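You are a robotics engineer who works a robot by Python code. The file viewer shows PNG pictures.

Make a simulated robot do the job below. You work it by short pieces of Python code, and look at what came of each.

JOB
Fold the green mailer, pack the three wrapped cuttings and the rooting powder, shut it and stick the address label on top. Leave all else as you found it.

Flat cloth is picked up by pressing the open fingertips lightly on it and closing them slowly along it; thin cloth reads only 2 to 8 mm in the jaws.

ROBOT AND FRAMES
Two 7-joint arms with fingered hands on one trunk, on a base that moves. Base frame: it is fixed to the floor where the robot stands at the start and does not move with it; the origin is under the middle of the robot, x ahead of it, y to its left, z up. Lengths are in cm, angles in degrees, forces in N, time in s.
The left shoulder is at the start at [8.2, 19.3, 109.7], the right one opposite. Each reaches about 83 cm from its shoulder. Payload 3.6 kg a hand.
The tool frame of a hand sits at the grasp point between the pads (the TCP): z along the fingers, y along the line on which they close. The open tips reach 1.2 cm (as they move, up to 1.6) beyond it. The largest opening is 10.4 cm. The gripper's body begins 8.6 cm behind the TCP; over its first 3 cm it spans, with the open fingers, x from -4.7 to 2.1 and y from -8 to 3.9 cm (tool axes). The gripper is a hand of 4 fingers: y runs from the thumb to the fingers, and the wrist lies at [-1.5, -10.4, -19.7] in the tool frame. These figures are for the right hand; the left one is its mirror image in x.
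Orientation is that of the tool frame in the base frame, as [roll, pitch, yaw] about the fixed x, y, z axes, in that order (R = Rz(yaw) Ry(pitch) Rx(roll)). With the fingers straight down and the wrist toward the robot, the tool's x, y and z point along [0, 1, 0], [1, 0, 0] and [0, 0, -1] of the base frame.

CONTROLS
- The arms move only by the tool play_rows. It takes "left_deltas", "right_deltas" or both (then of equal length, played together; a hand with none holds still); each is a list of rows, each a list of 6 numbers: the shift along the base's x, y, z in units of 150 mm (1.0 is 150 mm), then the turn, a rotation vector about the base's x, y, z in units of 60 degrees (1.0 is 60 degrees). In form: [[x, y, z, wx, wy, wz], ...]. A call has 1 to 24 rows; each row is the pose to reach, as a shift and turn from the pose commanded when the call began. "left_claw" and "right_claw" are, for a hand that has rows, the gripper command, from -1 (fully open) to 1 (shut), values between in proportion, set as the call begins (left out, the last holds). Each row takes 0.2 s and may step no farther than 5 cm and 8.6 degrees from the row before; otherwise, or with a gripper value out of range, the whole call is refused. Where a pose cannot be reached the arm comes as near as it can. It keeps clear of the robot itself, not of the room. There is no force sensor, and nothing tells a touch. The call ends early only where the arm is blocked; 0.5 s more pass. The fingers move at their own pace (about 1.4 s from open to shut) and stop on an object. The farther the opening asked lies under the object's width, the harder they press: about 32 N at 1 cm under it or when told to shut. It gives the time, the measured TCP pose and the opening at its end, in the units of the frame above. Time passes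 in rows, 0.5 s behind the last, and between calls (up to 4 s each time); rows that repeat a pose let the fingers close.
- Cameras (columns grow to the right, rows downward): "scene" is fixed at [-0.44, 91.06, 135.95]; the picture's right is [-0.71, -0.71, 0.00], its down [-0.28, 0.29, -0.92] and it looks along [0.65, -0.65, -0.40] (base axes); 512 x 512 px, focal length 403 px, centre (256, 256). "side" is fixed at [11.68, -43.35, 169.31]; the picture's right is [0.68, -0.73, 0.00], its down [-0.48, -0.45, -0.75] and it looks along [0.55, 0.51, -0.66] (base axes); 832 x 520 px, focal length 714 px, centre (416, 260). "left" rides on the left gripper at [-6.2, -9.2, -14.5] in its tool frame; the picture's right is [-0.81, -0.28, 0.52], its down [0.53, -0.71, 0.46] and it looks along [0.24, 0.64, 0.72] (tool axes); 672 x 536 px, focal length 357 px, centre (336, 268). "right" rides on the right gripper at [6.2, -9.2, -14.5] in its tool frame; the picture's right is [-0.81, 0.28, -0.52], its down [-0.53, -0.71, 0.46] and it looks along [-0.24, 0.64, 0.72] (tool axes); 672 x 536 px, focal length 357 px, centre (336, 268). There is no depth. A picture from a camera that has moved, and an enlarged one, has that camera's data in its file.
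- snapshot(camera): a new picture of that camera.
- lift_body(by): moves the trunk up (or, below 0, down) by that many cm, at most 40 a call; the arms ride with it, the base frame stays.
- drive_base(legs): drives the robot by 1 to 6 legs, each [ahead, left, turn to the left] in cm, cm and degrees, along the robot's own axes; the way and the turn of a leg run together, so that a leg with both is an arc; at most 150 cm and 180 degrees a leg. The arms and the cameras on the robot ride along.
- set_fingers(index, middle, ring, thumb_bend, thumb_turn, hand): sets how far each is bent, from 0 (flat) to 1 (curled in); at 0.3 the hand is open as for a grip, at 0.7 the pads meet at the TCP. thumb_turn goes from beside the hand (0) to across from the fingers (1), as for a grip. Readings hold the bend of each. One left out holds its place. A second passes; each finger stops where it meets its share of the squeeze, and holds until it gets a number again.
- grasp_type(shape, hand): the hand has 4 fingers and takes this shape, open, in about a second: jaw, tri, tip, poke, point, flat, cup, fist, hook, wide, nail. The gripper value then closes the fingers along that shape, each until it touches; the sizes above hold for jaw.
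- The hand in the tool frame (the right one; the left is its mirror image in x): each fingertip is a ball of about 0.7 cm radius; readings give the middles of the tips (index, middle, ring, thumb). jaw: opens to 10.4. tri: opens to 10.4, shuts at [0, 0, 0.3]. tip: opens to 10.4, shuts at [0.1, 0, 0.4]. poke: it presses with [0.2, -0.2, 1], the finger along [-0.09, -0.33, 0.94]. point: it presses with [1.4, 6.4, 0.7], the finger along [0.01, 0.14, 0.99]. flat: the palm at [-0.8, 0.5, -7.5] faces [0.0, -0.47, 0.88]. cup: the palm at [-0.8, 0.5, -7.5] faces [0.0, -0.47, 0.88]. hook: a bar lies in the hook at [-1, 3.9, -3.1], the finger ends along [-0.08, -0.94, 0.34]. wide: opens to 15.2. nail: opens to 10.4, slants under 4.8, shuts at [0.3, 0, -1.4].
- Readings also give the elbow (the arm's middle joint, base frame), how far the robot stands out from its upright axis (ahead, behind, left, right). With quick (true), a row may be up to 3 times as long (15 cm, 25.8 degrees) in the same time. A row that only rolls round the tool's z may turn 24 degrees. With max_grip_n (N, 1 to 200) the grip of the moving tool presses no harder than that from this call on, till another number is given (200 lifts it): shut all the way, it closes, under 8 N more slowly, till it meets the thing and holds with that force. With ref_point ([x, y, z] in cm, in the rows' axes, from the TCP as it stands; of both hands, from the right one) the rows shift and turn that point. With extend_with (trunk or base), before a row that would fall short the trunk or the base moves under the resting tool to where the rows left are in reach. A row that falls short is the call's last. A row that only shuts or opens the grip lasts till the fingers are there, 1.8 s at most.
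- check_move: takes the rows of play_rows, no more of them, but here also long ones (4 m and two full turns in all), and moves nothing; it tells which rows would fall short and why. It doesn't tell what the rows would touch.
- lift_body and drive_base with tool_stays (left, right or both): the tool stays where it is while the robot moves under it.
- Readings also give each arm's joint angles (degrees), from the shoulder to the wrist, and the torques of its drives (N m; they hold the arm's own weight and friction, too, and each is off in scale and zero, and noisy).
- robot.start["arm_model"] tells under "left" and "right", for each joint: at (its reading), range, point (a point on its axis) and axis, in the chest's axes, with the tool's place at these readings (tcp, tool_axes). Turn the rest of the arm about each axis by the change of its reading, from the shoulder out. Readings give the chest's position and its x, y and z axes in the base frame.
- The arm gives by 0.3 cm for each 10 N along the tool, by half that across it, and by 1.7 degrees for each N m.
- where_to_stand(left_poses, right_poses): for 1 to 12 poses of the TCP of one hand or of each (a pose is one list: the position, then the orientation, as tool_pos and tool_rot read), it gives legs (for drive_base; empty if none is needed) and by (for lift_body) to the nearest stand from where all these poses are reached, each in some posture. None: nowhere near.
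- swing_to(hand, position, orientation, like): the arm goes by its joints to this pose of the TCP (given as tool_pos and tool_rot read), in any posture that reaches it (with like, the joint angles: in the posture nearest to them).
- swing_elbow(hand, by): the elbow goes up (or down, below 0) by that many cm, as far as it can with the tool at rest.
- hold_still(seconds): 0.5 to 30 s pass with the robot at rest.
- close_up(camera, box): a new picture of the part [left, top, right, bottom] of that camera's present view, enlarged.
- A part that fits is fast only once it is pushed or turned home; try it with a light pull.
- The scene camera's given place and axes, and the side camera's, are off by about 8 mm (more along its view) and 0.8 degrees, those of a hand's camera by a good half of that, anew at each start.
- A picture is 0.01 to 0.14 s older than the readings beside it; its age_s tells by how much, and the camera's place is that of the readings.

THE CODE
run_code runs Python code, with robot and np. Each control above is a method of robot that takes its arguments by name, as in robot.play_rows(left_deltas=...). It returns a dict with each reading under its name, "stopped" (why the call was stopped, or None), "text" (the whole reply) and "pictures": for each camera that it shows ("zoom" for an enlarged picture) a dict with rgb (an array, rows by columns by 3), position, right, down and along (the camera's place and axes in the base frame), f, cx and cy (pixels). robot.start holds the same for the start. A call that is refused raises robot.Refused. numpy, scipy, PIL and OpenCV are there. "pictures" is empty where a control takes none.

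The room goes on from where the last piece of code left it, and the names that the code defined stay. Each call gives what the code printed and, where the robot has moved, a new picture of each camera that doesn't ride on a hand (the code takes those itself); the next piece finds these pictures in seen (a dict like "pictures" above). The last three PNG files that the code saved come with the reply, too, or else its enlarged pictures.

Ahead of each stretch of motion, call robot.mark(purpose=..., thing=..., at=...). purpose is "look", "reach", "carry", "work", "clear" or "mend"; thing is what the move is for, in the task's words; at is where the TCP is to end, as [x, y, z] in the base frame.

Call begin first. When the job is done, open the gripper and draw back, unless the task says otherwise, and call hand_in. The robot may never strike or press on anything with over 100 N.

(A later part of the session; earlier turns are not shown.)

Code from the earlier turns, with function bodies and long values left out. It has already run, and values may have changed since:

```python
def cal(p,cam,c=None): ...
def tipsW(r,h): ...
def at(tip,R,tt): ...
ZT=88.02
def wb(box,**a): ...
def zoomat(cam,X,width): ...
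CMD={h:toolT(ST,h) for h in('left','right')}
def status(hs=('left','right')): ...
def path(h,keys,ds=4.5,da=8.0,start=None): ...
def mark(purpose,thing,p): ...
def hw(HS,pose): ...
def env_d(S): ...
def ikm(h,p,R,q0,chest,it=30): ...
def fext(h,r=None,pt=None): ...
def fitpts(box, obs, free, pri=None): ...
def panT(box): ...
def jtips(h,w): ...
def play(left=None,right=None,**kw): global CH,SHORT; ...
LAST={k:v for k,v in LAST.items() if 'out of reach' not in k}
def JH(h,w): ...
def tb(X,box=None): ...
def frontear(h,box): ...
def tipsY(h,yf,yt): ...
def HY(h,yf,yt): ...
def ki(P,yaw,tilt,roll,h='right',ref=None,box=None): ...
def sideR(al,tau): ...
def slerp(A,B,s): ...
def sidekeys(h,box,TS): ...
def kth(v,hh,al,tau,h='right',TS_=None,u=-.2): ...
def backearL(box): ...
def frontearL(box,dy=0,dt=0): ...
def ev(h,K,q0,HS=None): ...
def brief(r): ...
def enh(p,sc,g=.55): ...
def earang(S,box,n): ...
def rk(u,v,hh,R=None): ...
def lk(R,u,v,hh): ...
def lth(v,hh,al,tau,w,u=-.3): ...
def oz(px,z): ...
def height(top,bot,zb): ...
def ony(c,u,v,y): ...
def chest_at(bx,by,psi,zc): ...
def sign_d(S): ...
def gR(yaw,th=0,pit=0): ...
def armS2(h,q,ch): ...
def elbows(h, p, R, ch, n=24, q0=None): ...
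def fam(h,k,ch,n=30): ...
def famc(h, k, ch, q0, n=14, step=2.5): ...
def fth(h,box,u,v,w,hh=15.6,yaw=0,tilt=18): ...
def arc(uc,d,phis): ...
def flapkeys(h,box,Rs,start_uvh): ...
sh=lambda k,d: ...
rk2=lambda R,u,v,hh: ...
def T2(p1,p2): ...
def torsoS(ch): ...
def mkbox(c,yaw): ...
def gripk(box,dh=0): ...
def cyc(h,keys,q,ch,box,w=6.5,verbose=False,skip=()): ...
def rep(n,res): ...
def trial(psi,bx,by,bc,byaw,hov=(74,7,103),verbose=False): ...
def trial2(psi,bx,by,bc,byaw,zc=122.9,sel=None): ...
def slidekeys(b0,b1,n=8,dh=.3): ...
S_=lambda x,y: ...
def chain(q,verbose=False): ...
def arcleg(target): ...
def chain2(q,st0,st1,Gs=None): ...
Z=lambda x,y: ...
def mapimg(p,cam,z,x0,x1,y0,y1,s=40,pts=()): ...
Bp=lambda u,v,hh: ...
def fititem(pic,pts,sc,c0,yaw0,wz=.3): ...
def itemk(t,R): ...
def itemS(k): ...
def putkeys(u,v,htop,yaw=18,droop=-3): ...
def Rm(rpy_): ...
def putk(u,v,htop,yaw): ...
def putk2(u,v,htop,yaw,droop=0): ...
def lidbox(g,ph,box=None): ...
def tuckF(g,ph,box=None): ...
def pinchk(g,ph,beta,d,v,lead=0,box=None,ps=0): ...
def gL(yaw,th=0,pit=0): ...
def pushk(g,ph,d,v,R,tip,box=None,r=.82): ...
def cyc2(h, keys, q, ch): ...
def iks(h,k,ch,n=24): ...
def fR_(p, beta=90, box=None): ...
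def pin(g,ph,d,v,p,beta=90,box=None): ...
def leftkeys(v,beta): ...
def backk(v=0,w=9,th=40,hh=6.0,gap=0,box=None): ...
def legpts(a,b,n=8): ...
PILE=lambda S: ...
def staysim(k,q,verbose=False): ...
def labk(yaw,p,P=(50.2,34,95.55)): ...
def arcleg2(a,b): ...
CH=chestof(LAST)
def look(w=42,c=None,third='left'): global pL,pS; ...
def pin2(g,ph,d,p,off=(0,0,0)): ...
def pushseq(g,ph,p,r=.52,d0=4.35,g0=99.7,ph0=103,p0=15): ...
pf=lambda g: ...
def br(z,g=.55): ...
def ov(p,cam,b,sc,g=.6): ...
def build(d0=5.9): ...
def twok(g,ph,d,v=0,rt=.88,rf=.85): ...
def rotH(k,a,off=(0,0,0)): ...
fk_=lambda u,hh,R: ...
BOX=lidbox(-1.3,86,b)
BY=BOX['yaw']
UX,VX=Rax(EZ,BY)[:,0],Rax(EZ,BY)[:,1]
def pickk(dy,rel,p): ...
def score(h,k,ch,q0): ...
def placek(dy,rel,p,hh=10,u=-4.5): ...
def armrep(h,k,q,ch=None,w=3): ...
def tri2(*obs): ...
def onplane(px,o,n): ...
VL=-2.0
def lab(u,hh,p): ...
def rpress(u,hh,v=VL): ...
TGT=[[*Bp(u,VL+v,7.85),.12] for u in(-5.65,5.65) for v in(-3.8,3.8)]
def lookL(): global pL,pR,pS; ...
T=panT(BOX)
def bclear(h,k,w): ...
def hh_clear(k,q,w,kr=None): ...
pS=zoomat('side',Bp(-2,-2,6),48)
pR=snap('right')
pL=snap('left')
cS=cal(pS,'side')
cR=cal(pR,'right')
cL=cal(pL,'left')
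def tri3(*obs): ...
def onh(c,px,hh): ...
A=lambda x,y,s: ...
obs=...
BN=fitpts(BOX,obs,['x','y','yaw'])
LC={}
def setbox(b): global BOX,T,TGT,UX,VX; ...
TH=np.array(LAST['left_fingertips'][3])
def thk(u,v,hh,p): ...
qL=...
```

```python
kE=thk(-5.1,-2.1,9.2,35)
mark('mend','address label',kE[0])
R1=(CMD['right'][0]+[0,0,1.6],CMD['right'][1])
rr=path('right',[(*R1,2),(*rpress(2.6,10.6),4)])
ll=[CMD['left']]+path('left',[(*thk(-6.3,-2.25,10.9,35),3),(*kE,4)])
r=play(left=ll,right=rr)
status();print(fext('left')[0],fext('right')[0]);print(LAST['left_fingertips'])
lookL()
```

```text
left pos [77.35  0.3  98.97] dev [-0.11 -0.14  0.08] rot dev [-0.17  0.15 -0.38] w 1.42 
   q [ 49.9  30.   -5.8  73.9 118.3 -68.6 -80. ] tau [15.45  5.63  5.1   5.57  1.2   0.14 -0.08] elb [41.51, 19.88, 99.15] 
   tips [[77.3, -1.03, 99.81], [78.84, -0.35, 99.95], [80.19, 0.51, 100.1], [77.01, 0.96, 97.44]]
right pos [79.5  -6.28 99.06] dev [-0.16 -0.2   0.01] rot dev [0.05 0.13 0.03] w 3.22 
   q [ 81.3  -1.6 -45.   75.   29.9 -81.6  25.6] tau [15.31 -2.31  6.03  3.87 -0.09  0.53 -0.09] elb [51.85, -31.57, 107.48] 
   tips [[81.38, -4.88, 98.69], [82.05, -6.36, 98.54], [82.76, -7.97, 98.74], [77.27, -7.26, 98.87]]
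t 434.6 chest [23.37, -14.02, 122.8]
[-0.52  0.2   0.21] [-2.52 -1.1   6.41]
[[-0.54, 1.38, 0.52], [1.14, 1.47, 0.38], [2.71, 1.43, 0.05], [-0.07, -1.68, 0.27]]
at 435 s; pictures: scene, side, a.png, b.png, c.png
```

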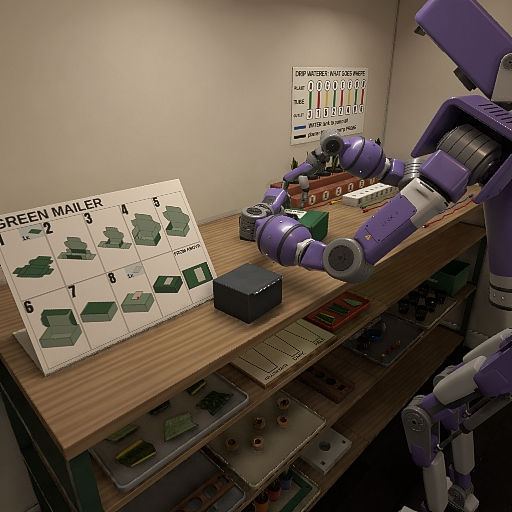

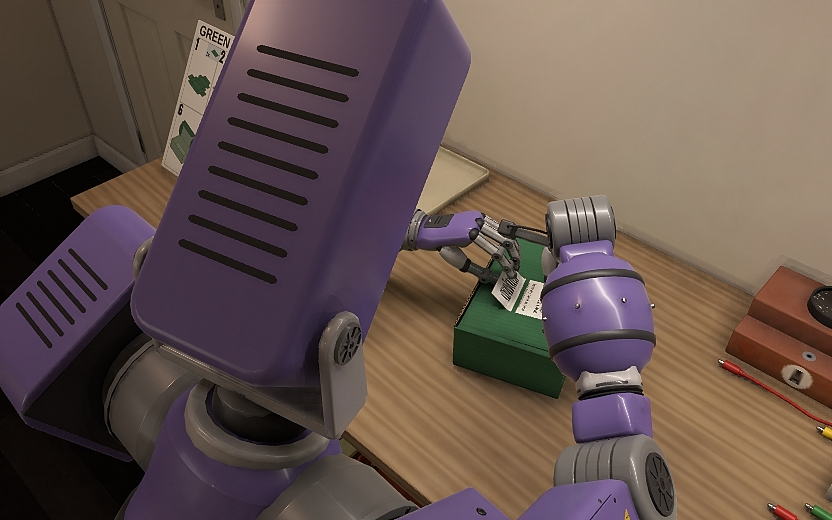

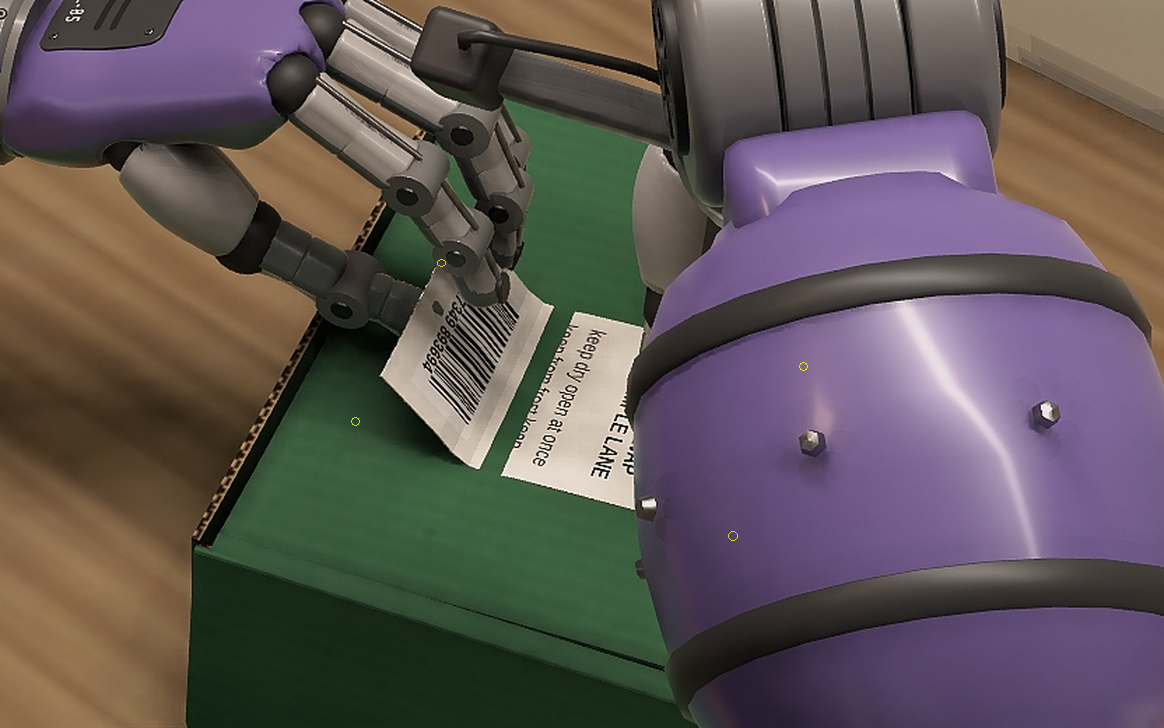

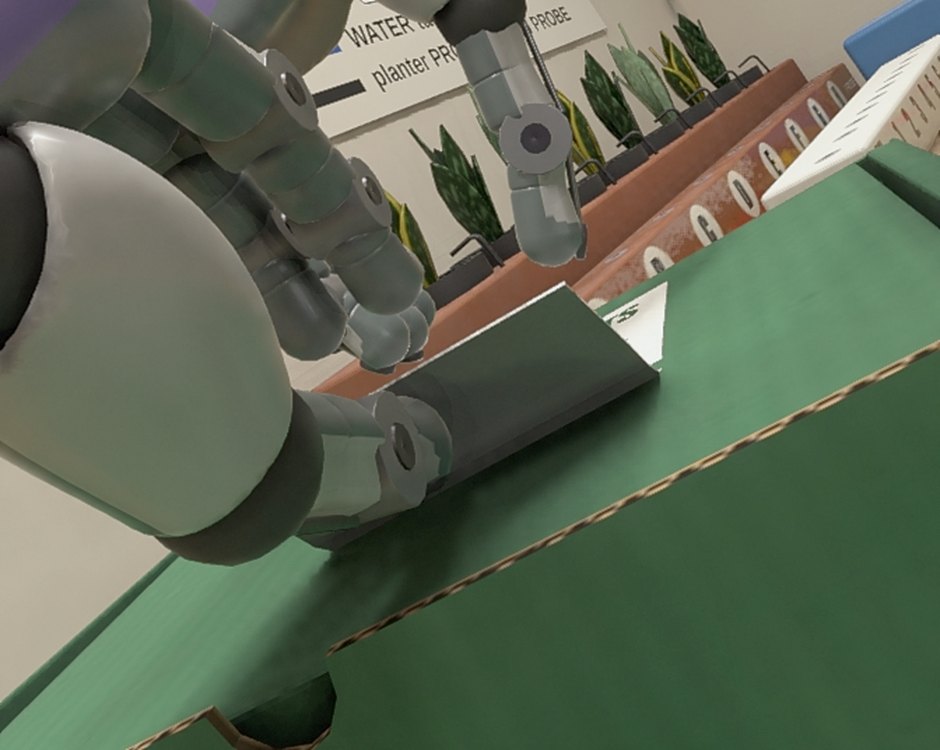

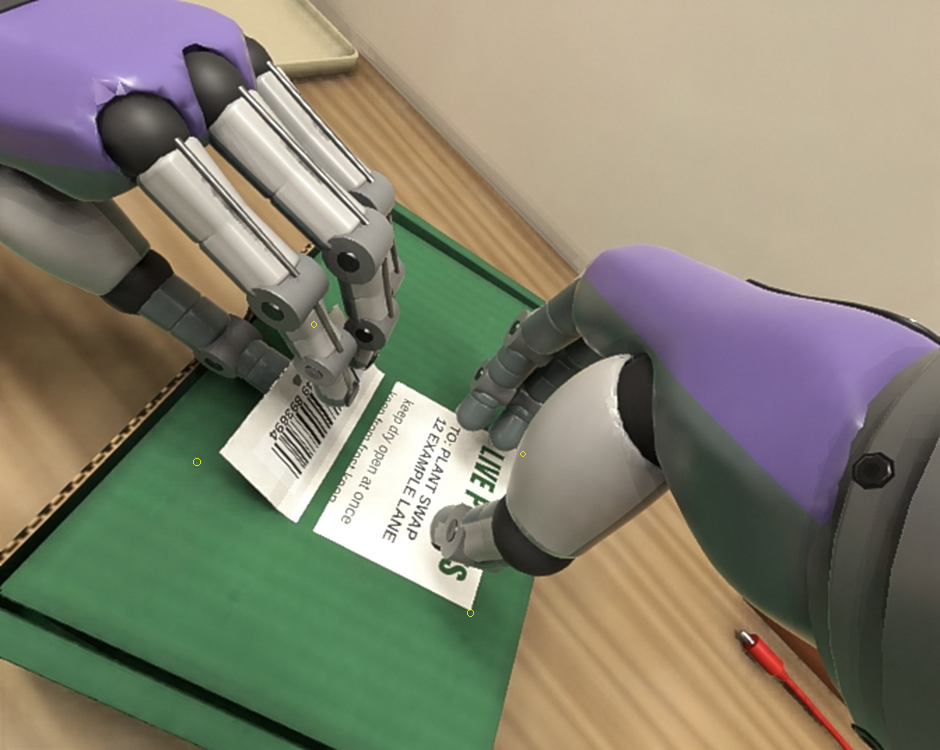

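```python
qL=np.array(LAST['left_joint angles']);AR=armS2('right',np.array(LAST['right_joint angles']),CH)
for u in(2.0,1.4,.9):print(u,hh_clear(CMD['left'],qL,1.5,rpress(u,8.7)))
k=rpress(1.3,8.25)
mark('work','address label',k[0])
r=play(right=path('right',[(*rpress(1.4,9.7),2),(*rpress(1.3,9.0),1),(*k,3)]))
status();print(fext('left')[0],fext('right')[0]);print(tb(tipsW(LAST,'right')),tb(tipsW(LAST,'left')))
lookL()
```

```text
2.0 3.2808267783949563
1.4 2.761452813114652
0.9 2.295450709697583
left pos [77.36  0.33 98.98] dev [-0.1  -0.11  0.09] rot dev [-0.13  0.06 -0.28] w 1.31 
   q [ 50.   30.   -5.8  73.8 118.2 -68.6 -80.1] tau [14.36  6.15  4.75  5.62  1.21  0.06  0.01] elb [41.51, 19.88, 99.15] 
   tips [[77.31, -1.0, 99.82], [78.85, -0.31, 99.97], [80.2, 0.54, 100.12], [77.04, 0.99, 97.53]]
right pos [79.42 -4.78 97.17] dev [0.18 0.06 0.47] rot dev [ 0.06 -0.41 -0.01] w 3.28 
   q [ 81.4  -1.3 -50.   73.8  30.6 -77.6  28.9] tau [10.91 -1.02  3.17  1.89  0.13 -0.37 -0.12] elb [52.02, -31.67, 107.18] 
   tips [[81.3, -3.38, 96.81], [81.92, -4.9, 96.79], [82.68, -6.47, 96.88], [77.19, -5.76, 96.96]]
t 436.3 chest [23.32, -14.02, 122.82]
[ 0.56 -0.47  0.67] [-1.93 -1.31 14.42]
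[[ 0.62  0.43  8.79]
 [ 2.26  0.52  8.77]
 [ 3.98  0.73  8.86]
 [ 1.54 -4.23  8.94]] [[-2.92 -2.58 11.8 ]
 [-3.08 -0.91 11.95]
 [-3.46  0.64 12.1 ]
 [-4.9  -2.2   9.51]]
at 436 s; pictures: scene, side, a.png, b.png, c.png
```

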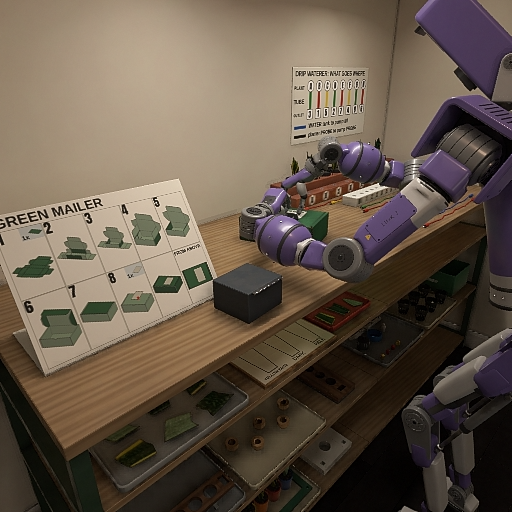

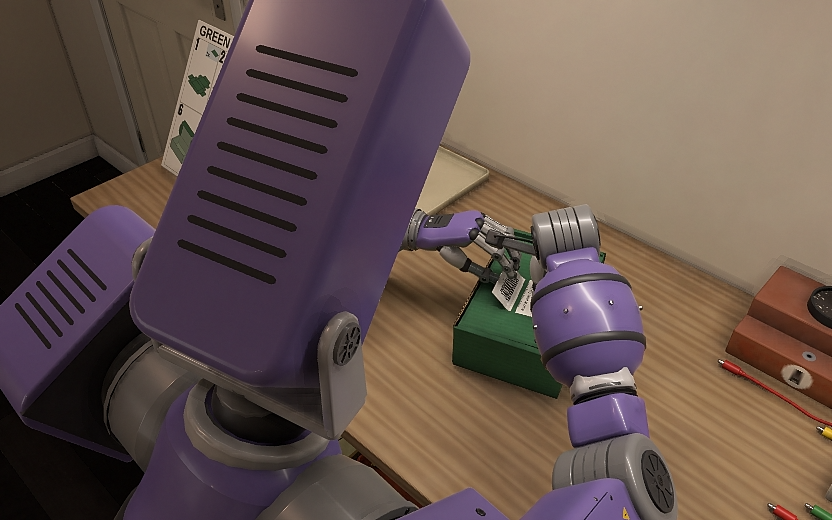

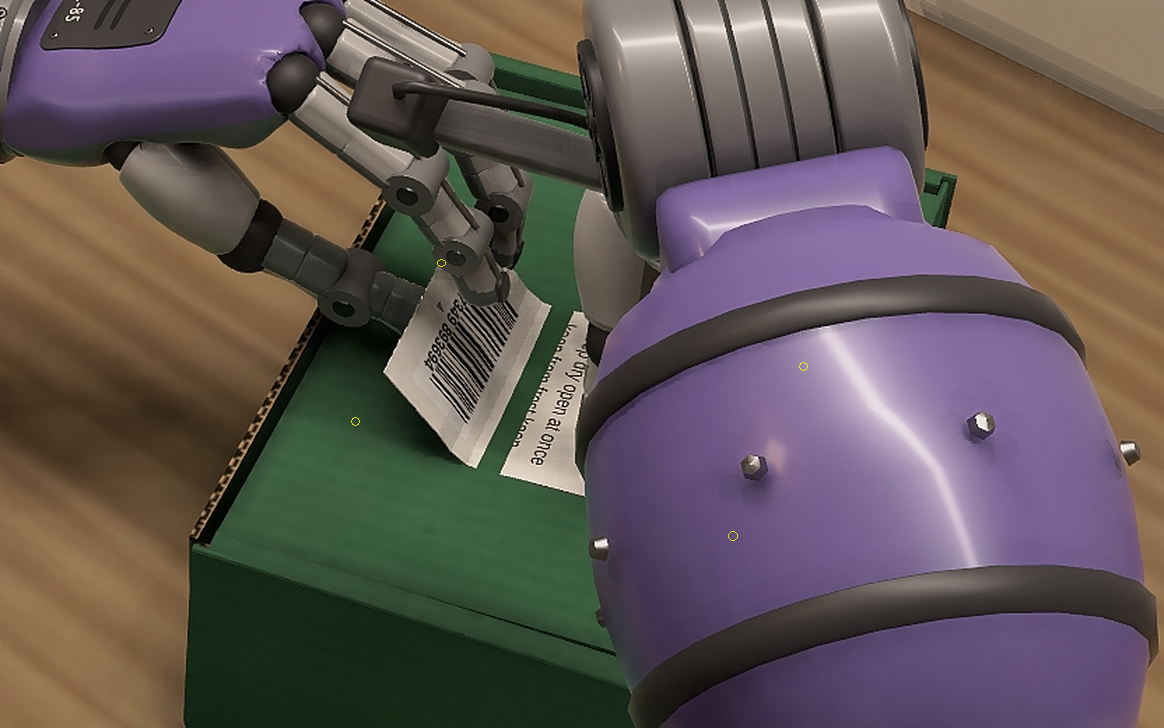

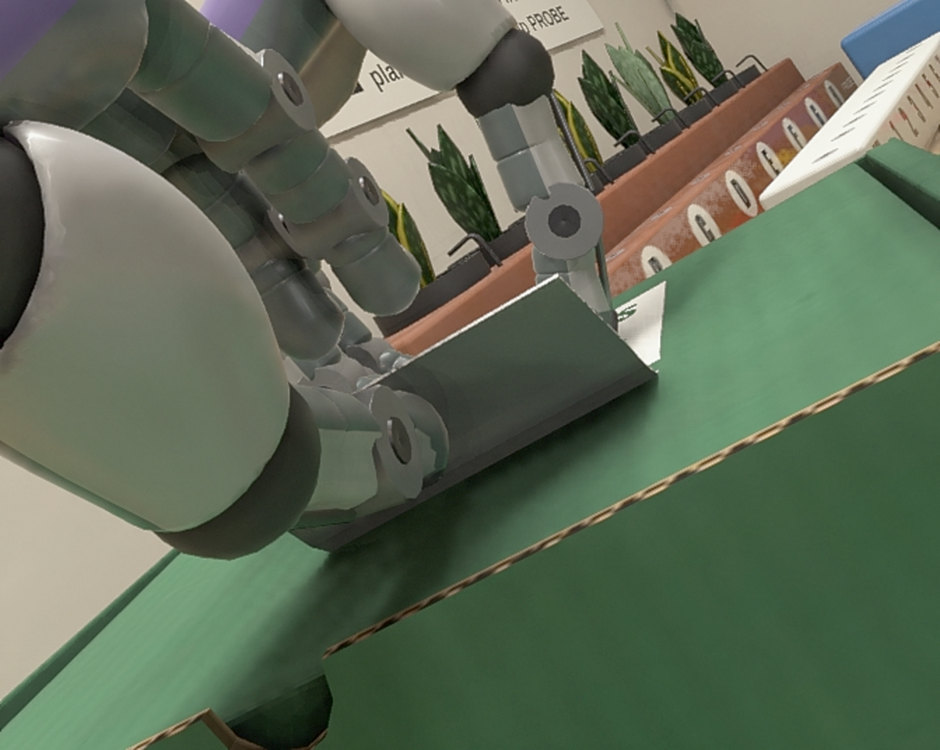

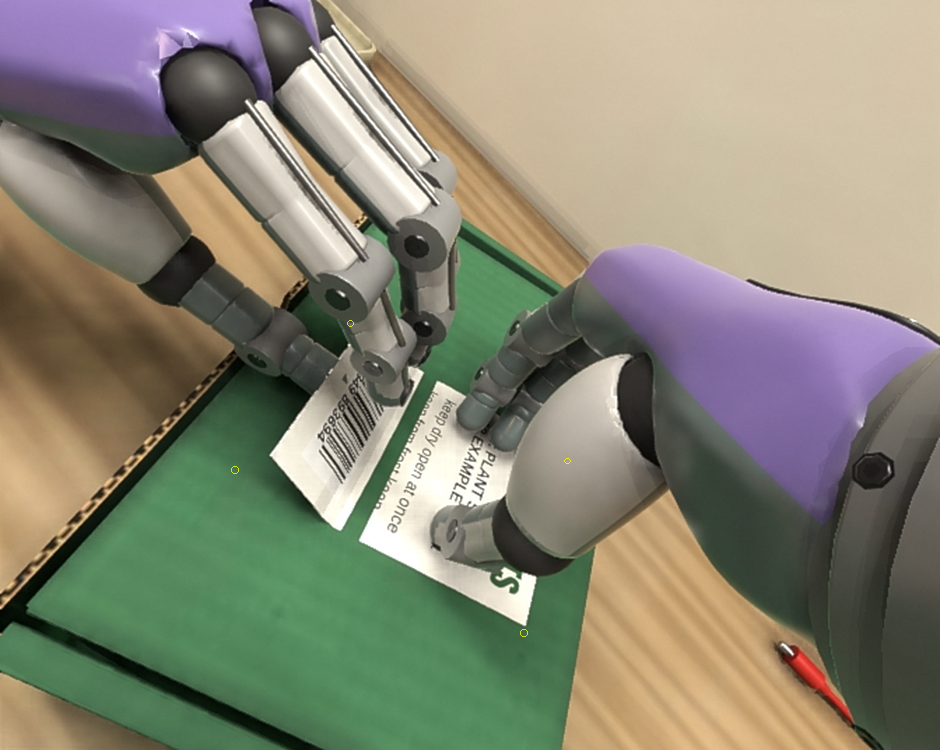

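```python
k=(CMD['left'][0]-1.4*UX+[0,0,-.2],CMD['left'][1])
mark('clear','address label',k[0])
r=play(left=path('left',[(*k,5)]))
status();print(fext('left')[0],fext('right')[0]);print(tb(tipsW(LAST,'right')),tb(tipsW(LAST,'left')),LAST['left_fingertips'])
lookL()
```

```text
left pos [76.91  1.53 98.66] dev [-0.1  -0.24 -0.03] rot dev [-0.13  0.06 -0.28] w 1.49 
   q [ 49.4  31.6  -6.   73.  120.4 -69.3 -81.5] tau [15.22  8.54  8.11  5.87  2.01 -0.01  0.02] elb [41.34, 20.55, 99.65] 
   tips [[76.86, 0.2, 99.5], [78.4, 0.89, 99.65], [79.75, 1.74, 99.8], [76.61, 2.24, 97.12]]
right pos [79.33 -4.76 97.15] dev [0.09 0.08 0.45] rot dev [ 0.1  -0.5   0.18] w 3.22 
   q [ 81.4  -1.3 -50.   73.9  30.6 -77.6  29. ] tau [10.75  0.42  3.91  1.38 -0.21 -0.35 -0.14] elb [52.02, -31.67, 107.18] 
   tips [[81.21, -3.36, 96.8], [81.84, -4.88, 96.78], [82.6, -6.44, 96.86], [77.13, -5.65, 96.84]]
t 437.8 chest [23.34, -14.06, 122.82]
[ 3.2  -6.35 -3.65] [-3.59 -0.27 14.97]
[[ 0.56  0.35  8.78]
 [ 2.2   0.45  8.76]
 [ 3.93  0.66  8.84]
 [ 1.42 -4.25  8.82]] [[-4.21 -2.62 11.48]
 [-4.36 -0.95 11.63]
 [-4.74  0.6  11.78]
 [-6.21 -2.2   9.1 ]] [[-0.54, 1.38, 0.52], [1.14, 1.47, 0.38], [2.71, 1.43, 0.05], [-0.01, -1.7, 0.25]]
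at 438 s; pictures: scene, side, a.png, b.png, c.png
```

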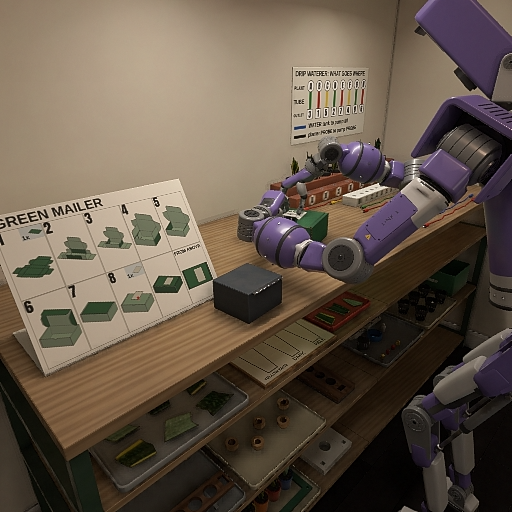

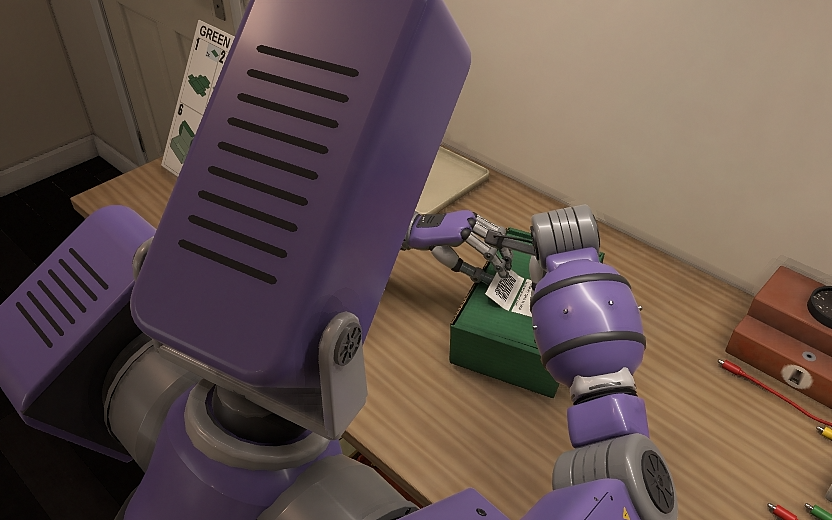

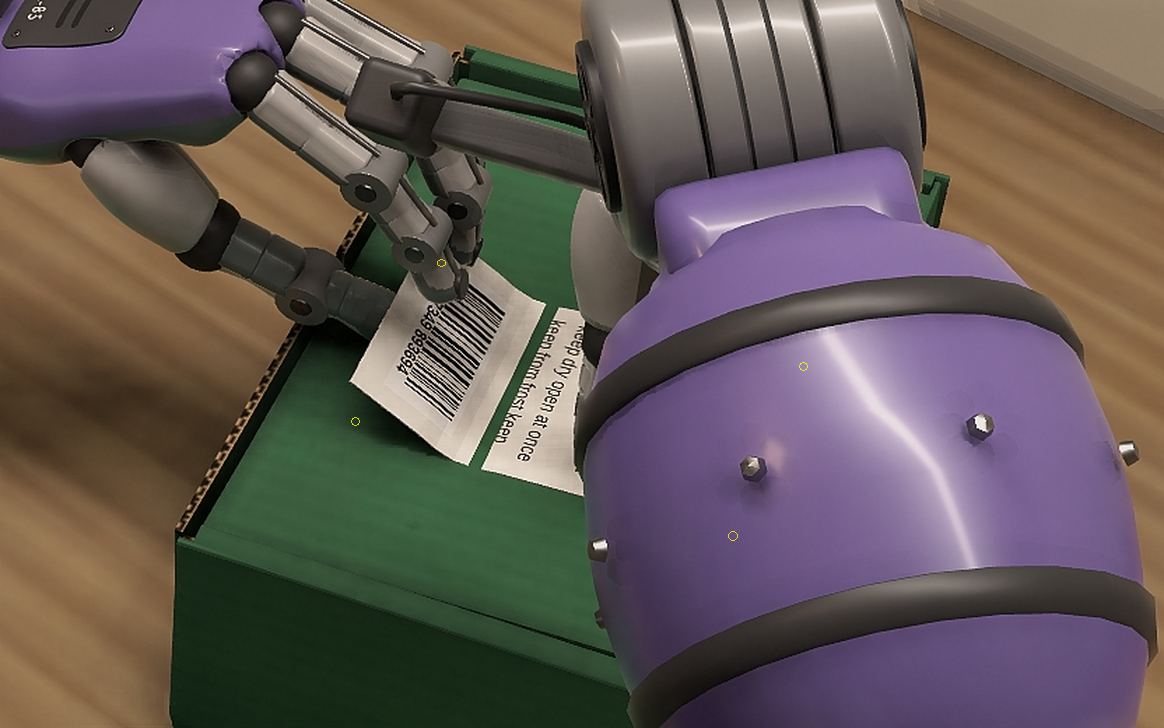

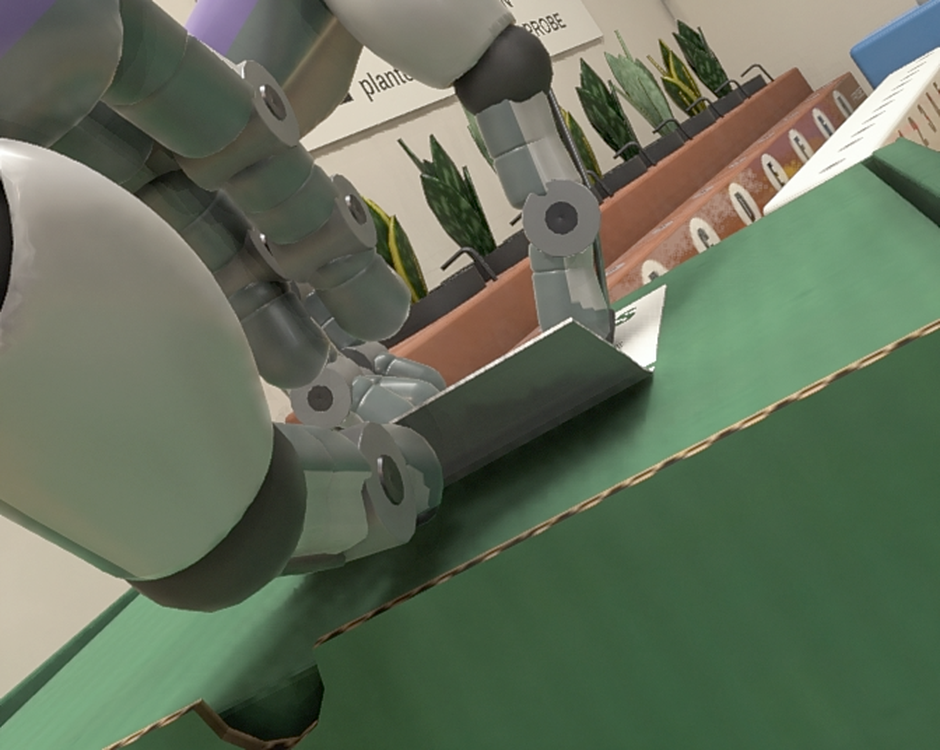

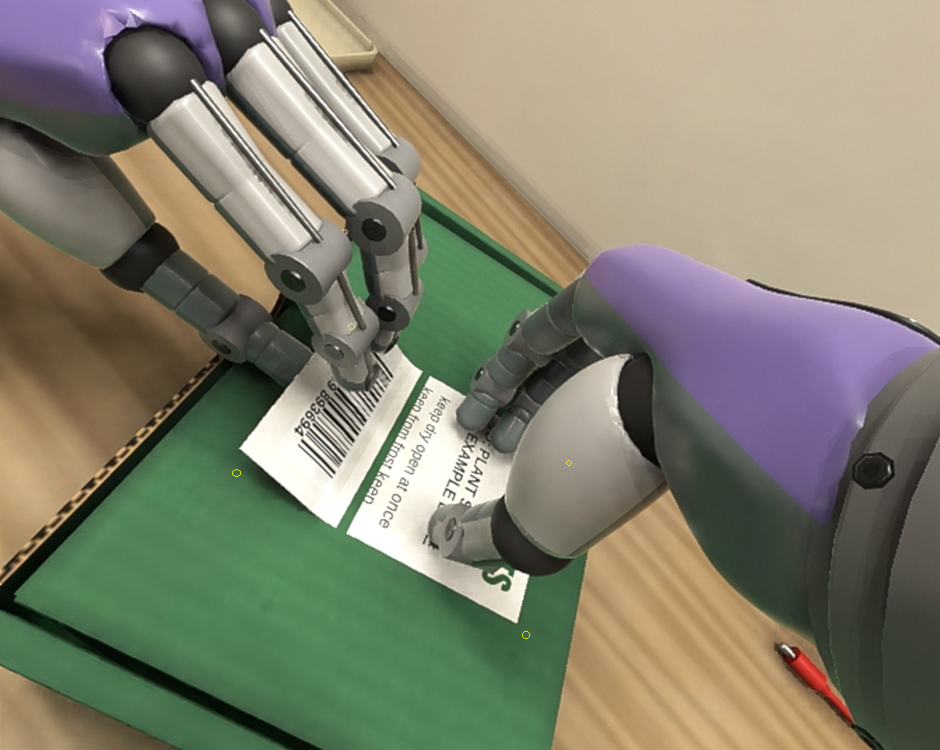

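```python
th=tipsW(LAST,'left')[3]
p1=zoomat('side',th,8);enh(p1,1.4,.7).save('a.png')
p2=zoomat('left',th+[0,0,.3],5.5);enh(p2,1.4,.6).save('b.png')
p3=zoomat('right',th+[0,0,.3],6);enh(p3,1.4,.7).save('c.png')
print(LAST['left_bend'],LAST['right_bend'],LAST['left_shape'])
print(LAST['text'][:1500])
```

```text
[0.65, 0.65, 0.65, 0.63, 1.0] [0.58, 0.59, 0.57, 0.58, 1.0] jaw
t: 437.8
left_tool_pos: [76.91, 1.53, 98.66]
left_tool_rot: [124.9, 0.1, 21.9]
left_grip_width: 1.49
left_shape: jaw
left_bend: [0.65, 0.65, 0.65, 0.63, 1.0]
left_fingertips: [[-0.54, 1.38, 0.52], [1.14, 1.47, 0.38], [2.71, 1.43, 0.05], [-0.01, -1.7, 0.25]]
left_joint angles: [49.4, 31.6, -6.0, 73.0, 120.4, -69.3, -81.5]
left_joint torques: [15.22, 8.54, 8.11, 5.87, 2.01, -0.01, 0.02]
left_elbow: [41.34, 20.55, 99.65]
right_tool_pos: [79.33, -4.76, 97.15]
right_tool_rot: [179.5, -4.9, 112.4]
right_grip_width: 3.22
right_shape: wide
right_bend: [0.58, 0.59, 0.57, 0.58, 1.0]
right_fingertips: [[0.55, 2.27, 0.42], [-1.09, 2.27, 0.3], [-2.81, 2.38, 0.07], [-0.01, -2.37, 0.29]]
right_joint angles: [81.4, -1.3, -50.0, 73.9, 30.6, -77.6, 29.0]
right_joint torques: [10.75, 0.42, 3.91, 1.38, -0.21, -0.35, -0.14]
right_elbow: [52.02, -31.67, 107.18]
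left joints allow a turn about the tool's z of: [110.0, -50.0]
trunk travel left (down, up): [-45.1, 8.5]
robot x, y, heading: [19.37, -13.95, -2.7]
stands out: [65.9, 26.0, 44.6, 26.0]
chest position: [23.34, -14.06, 122.82]
chest axes: [[0.9188, -0.0428, -0.3925], [0.0466, 0.9989, 0.0003], [0.392, -0.0186, 0.9198]]
at 438 s; pictures: a.png, b.png, c.png
```

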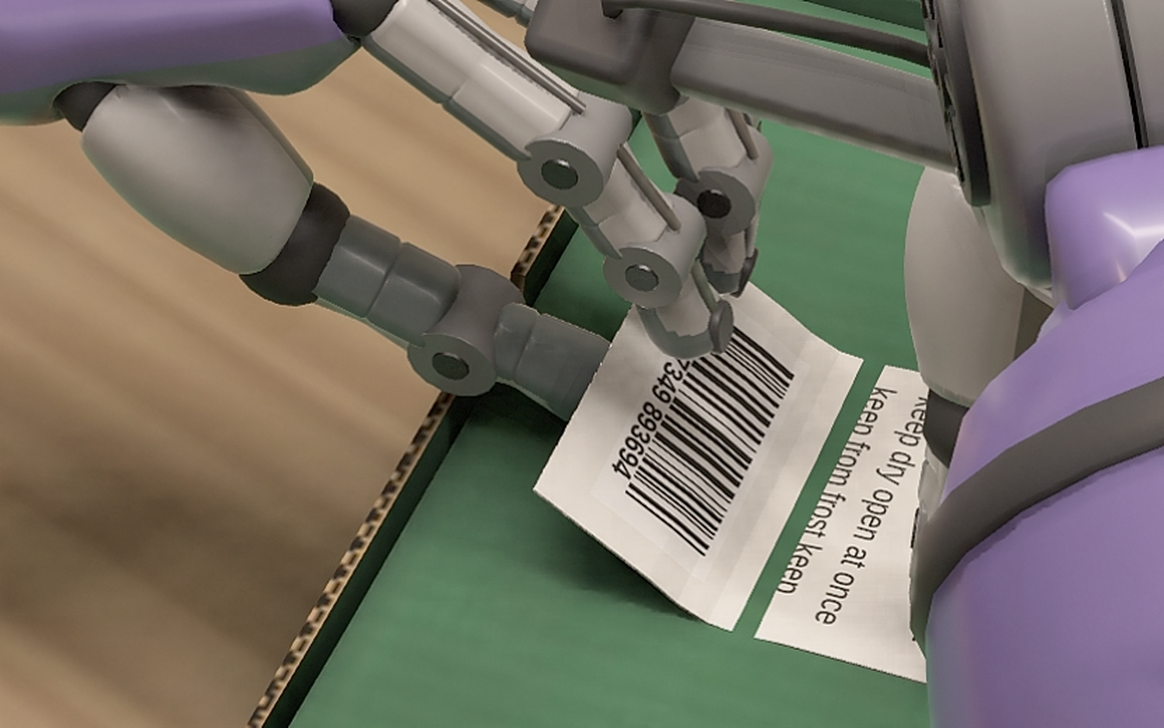

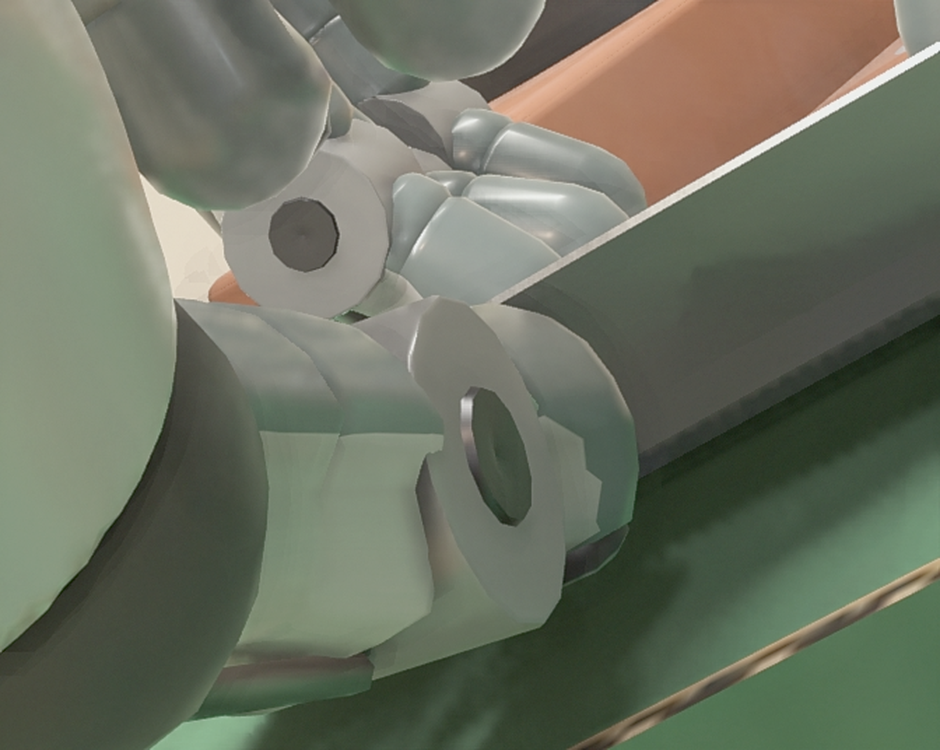

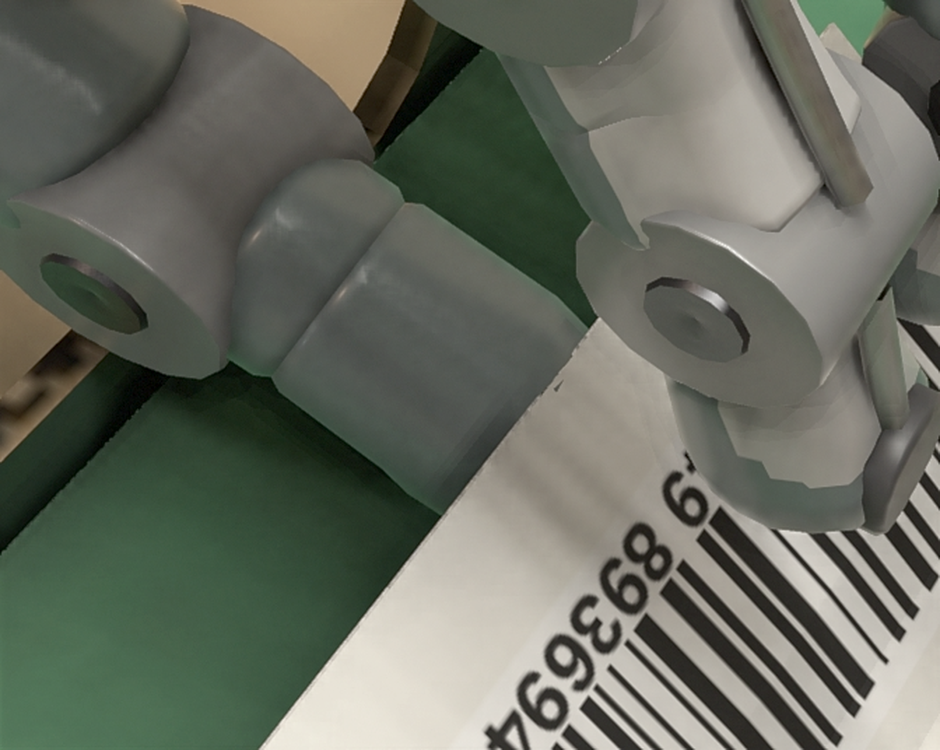

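```python
qL=np.array(LAST['left_joint angles']);AR=armS2('right',np.array(LAST['right_joint angles']),CH)
def thk2(u,v,hh,p,w): return at(Bp(u,v,hh),gR(BY,0,90-p),np.array(jtips('left',w))[3])
for u,hh,p,w in[(-6.3,9.15,35,1.5),(-6.5,9.15,45,3),(-6.8,9.15,55,3),(-6.8,9.15,55,4),(-6.8,9.15,60,3),(-7.3,9.3,65,3),(-7.3,9.3,70,2),(-9,11,60,3)]:
    k=thk2(u,-2.15,hh,p,w);q,e,P=ikm('left',k[0],k[1],qL,CH);qL=q
    print(u,hh,p,w,k[0].round(1),bclear('left',k,w),armrep('left',k,q,w=w),'e%.2f'%e,'hh %.1f'%hh_clear(k,q,w),'sign %.1f'%env_d(np.vstack([hw(JH('left',w),k),armS2('left',q,CH)]))['sign'].min())
print(jtips('left',1.5),jtips('left',3))
```

```text
-6.3 9.15 35 1.5 [76.8  1.9 98.6] {'lid': 0.83, 'F': 1.17, 'sL': 10.87, 'sR': 8.24} [ 49.  32.  -6.  73. 120. -69. -81.] elb[41. 21. 99.] table 5.2 disp 1.7 label 3.2 self 19.2 m44 e0.00 hh 4.2 sign 9.2
-6.5 9.15 45 3 [77.   1.5 99.2] {'lid': 0.83, 'F': 1.37, 'sL': 11.05, 'sR': 8.36} [ 52.  37. -12.  79. 113. -66. -71.] elb[ 42.  23. 101.] table 7.7 disp 3.5 label 4.6 self 20.1 m49 e0.02 hh 2.8 sign 10.8
-6.8 9.15 55 3 [77.   1.4 98.9] {'lid': 0.84, 'F': 1.15, 'sL': 10.82, 'sR': 8.45} [ 57.  40. -18.  82. 106. -65. -62.] elb[ 43.  24. 103.] table 8.4 disp 5.1 label 5.3 self 20.7 m50 e0.01 hh 2.6 sign 12.3
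-6.8 9.15 55 4 [77.2  1.1 99.3] {'lid': 0.84, 'F': 1.15, 'sL': 10.96, 'sR': 8.47} [ 57.  40. -18.  82. 106. -65. -62.] elb[ 43.  24. 103.] table 8.4 disp 5.2 label 5.5 self 20.6 m50 e0.00 hh 1.8 sign 12.5
-6.8 9.15 60 3 [77.1  1.3 98.8] {'lid': 0.84, 'F': 1.15, 'sL': 10.7, 'sR': 8.49} [ 60.  41. -21.  83. 102. -66. -58.] elb[ 44.  24. 104.] table 8.4 disp 5.7 label 5.7 self 20.9 m49 e0.00 hh 2.3 sign 12.9
-7.3 9.3 65 3 [77.   1.6 98.8] {'lid': 1.0, 'F': 0.97, 'sL': 10.63, 'sR': 8.6} [ 62.  43. -24.  84.  99. -67. -54.] elb[ 44.  24. 105.] table 8.6 disp 6.4 label 6.0 self 21.1 m48 e0.00 hh 2.4 sign 13.4
-7.3 9.3 70 2 [76.9  1.9 98.4] {'lid': 1.0, 'F': 0.97, 'sL': 10.5, 'sR': 8.61} [ 65.  43. -27.  84.  95. -69. -50.] elb[ 45.  25. 106.] table 8.6 disp 7.0 label 6.5 self 21.2 m46 e0.00 hh 2.8 sign 13.8
-9 11 60 3 [ 76.4   3.4 100.7] {'lid': 3.02, 'F': 2.54, 'sL': 11.4, 'sR': 9.29} [ 60.  45. -20.  84. 105. -68. -57.] elb[ 43.  26. 105.] table 10.3 disp 6.2 label 6.0 self 21.5 m47 e0.01 hh 4.3 sign 12.3
[[-0.59  1.45  0.62]
 [ 1.1   1.45  0.63]
 [ 2.7   1.47  0.2 ]
 [ 0.   -1.47  0.46]] [[-0.58  2.2   0.77]
 [ 1.1   2.2   0.8 ]
 [ 2.7   2.23  0.37]
 [ 0.   -2.23  0.6 ]]
at 438 s; pictures: none, as the robot has not moved
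```

```python
def thk3(u,hh,p,v=-2.15): return at(Bp(u,v,hh),gR(BY,0,90-p),[0,-2.3,.42])
keys=[(*thk3(-6.3,9.2,37),1),(*thk3(-6.45,9.2,44),2),(*thk3(-6.7,9.2,51),2),(*thk3(-7.0,9.2,57),2)]
mark('clear','address label',keys[-1][0])
r=play(left=path('left',keys),right=path('right',[(*rpress(1.25,8.1),2)]),left_claw=1-2*3/10.4)
status();print(fext('left')[0],fext('right')[0]);print(tb(tipsW(LAST,'right')),tb(tipsW(LAST,'left')),LAST['left_fingertips'])
lookL()
```

```text
left pos [76.83  1.49 98.99] dev [-0.22  0.07  0.17] rot dev [-0.05 -0.13  0.12] w 3.04 
   q [ 57.3  40.2 -18.   82.5 103.9 -66.2 -60.5] tau [15.36  6.67  7.31  4.78  1.03  0.27  0.04] elb [42.62, 23.82, 103.48] 
   tips [[77.02, -0.57, 99.82], [78.72, -0.05, 99.84], [80.08, 0.73, 100.26], [76.18, 3.13, 97.49]]
right pos [79.31 -4.78 97.15] dev [0.08 0.02 0.6 ] rot dev [-0.05 -0.67  0.07] w 3.22 
   q [ 81.4  -1.3 -50.1  73.9  30.3 -77.5  29.1] tau [ 9.63 -0.65  2.82  1.21  0.09 -0.1  -0.09] elb [52.14, -31.57, 107.52] 
   tips [[81.19, -3.38, 96.8], [81.82, -4.9, 96.79], [82.57, -6.46, 96.87], [77.11, -5.66, 96.84]]
t 439.5 chest [23.24, -14.02, 122.9]
[ 1.21 -1.23 -0.44] [-4.5  -3.07 17.58]
[[ 0.58  0.32  8.78]
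 [ 2.22  0.42  8.77]
 [ 3.94  0.63  8.85]
 [ 1.43 -4.28  8.82]] [[-3.43 -2.72 11.8 ]
 [-3.37 -0.95 11.82]
 [-3.67  0.59 12.24]
 [-7.2  -2.32  9.47]] [[-0.6, 2.11, 0.38], [1.16, 2.26, 0.46], [2.72, 2.31, 0.0], [0.02, -2.3, 0.29]]
at 440 s; pictures: scene, side, a.png, b.png, c.png
```

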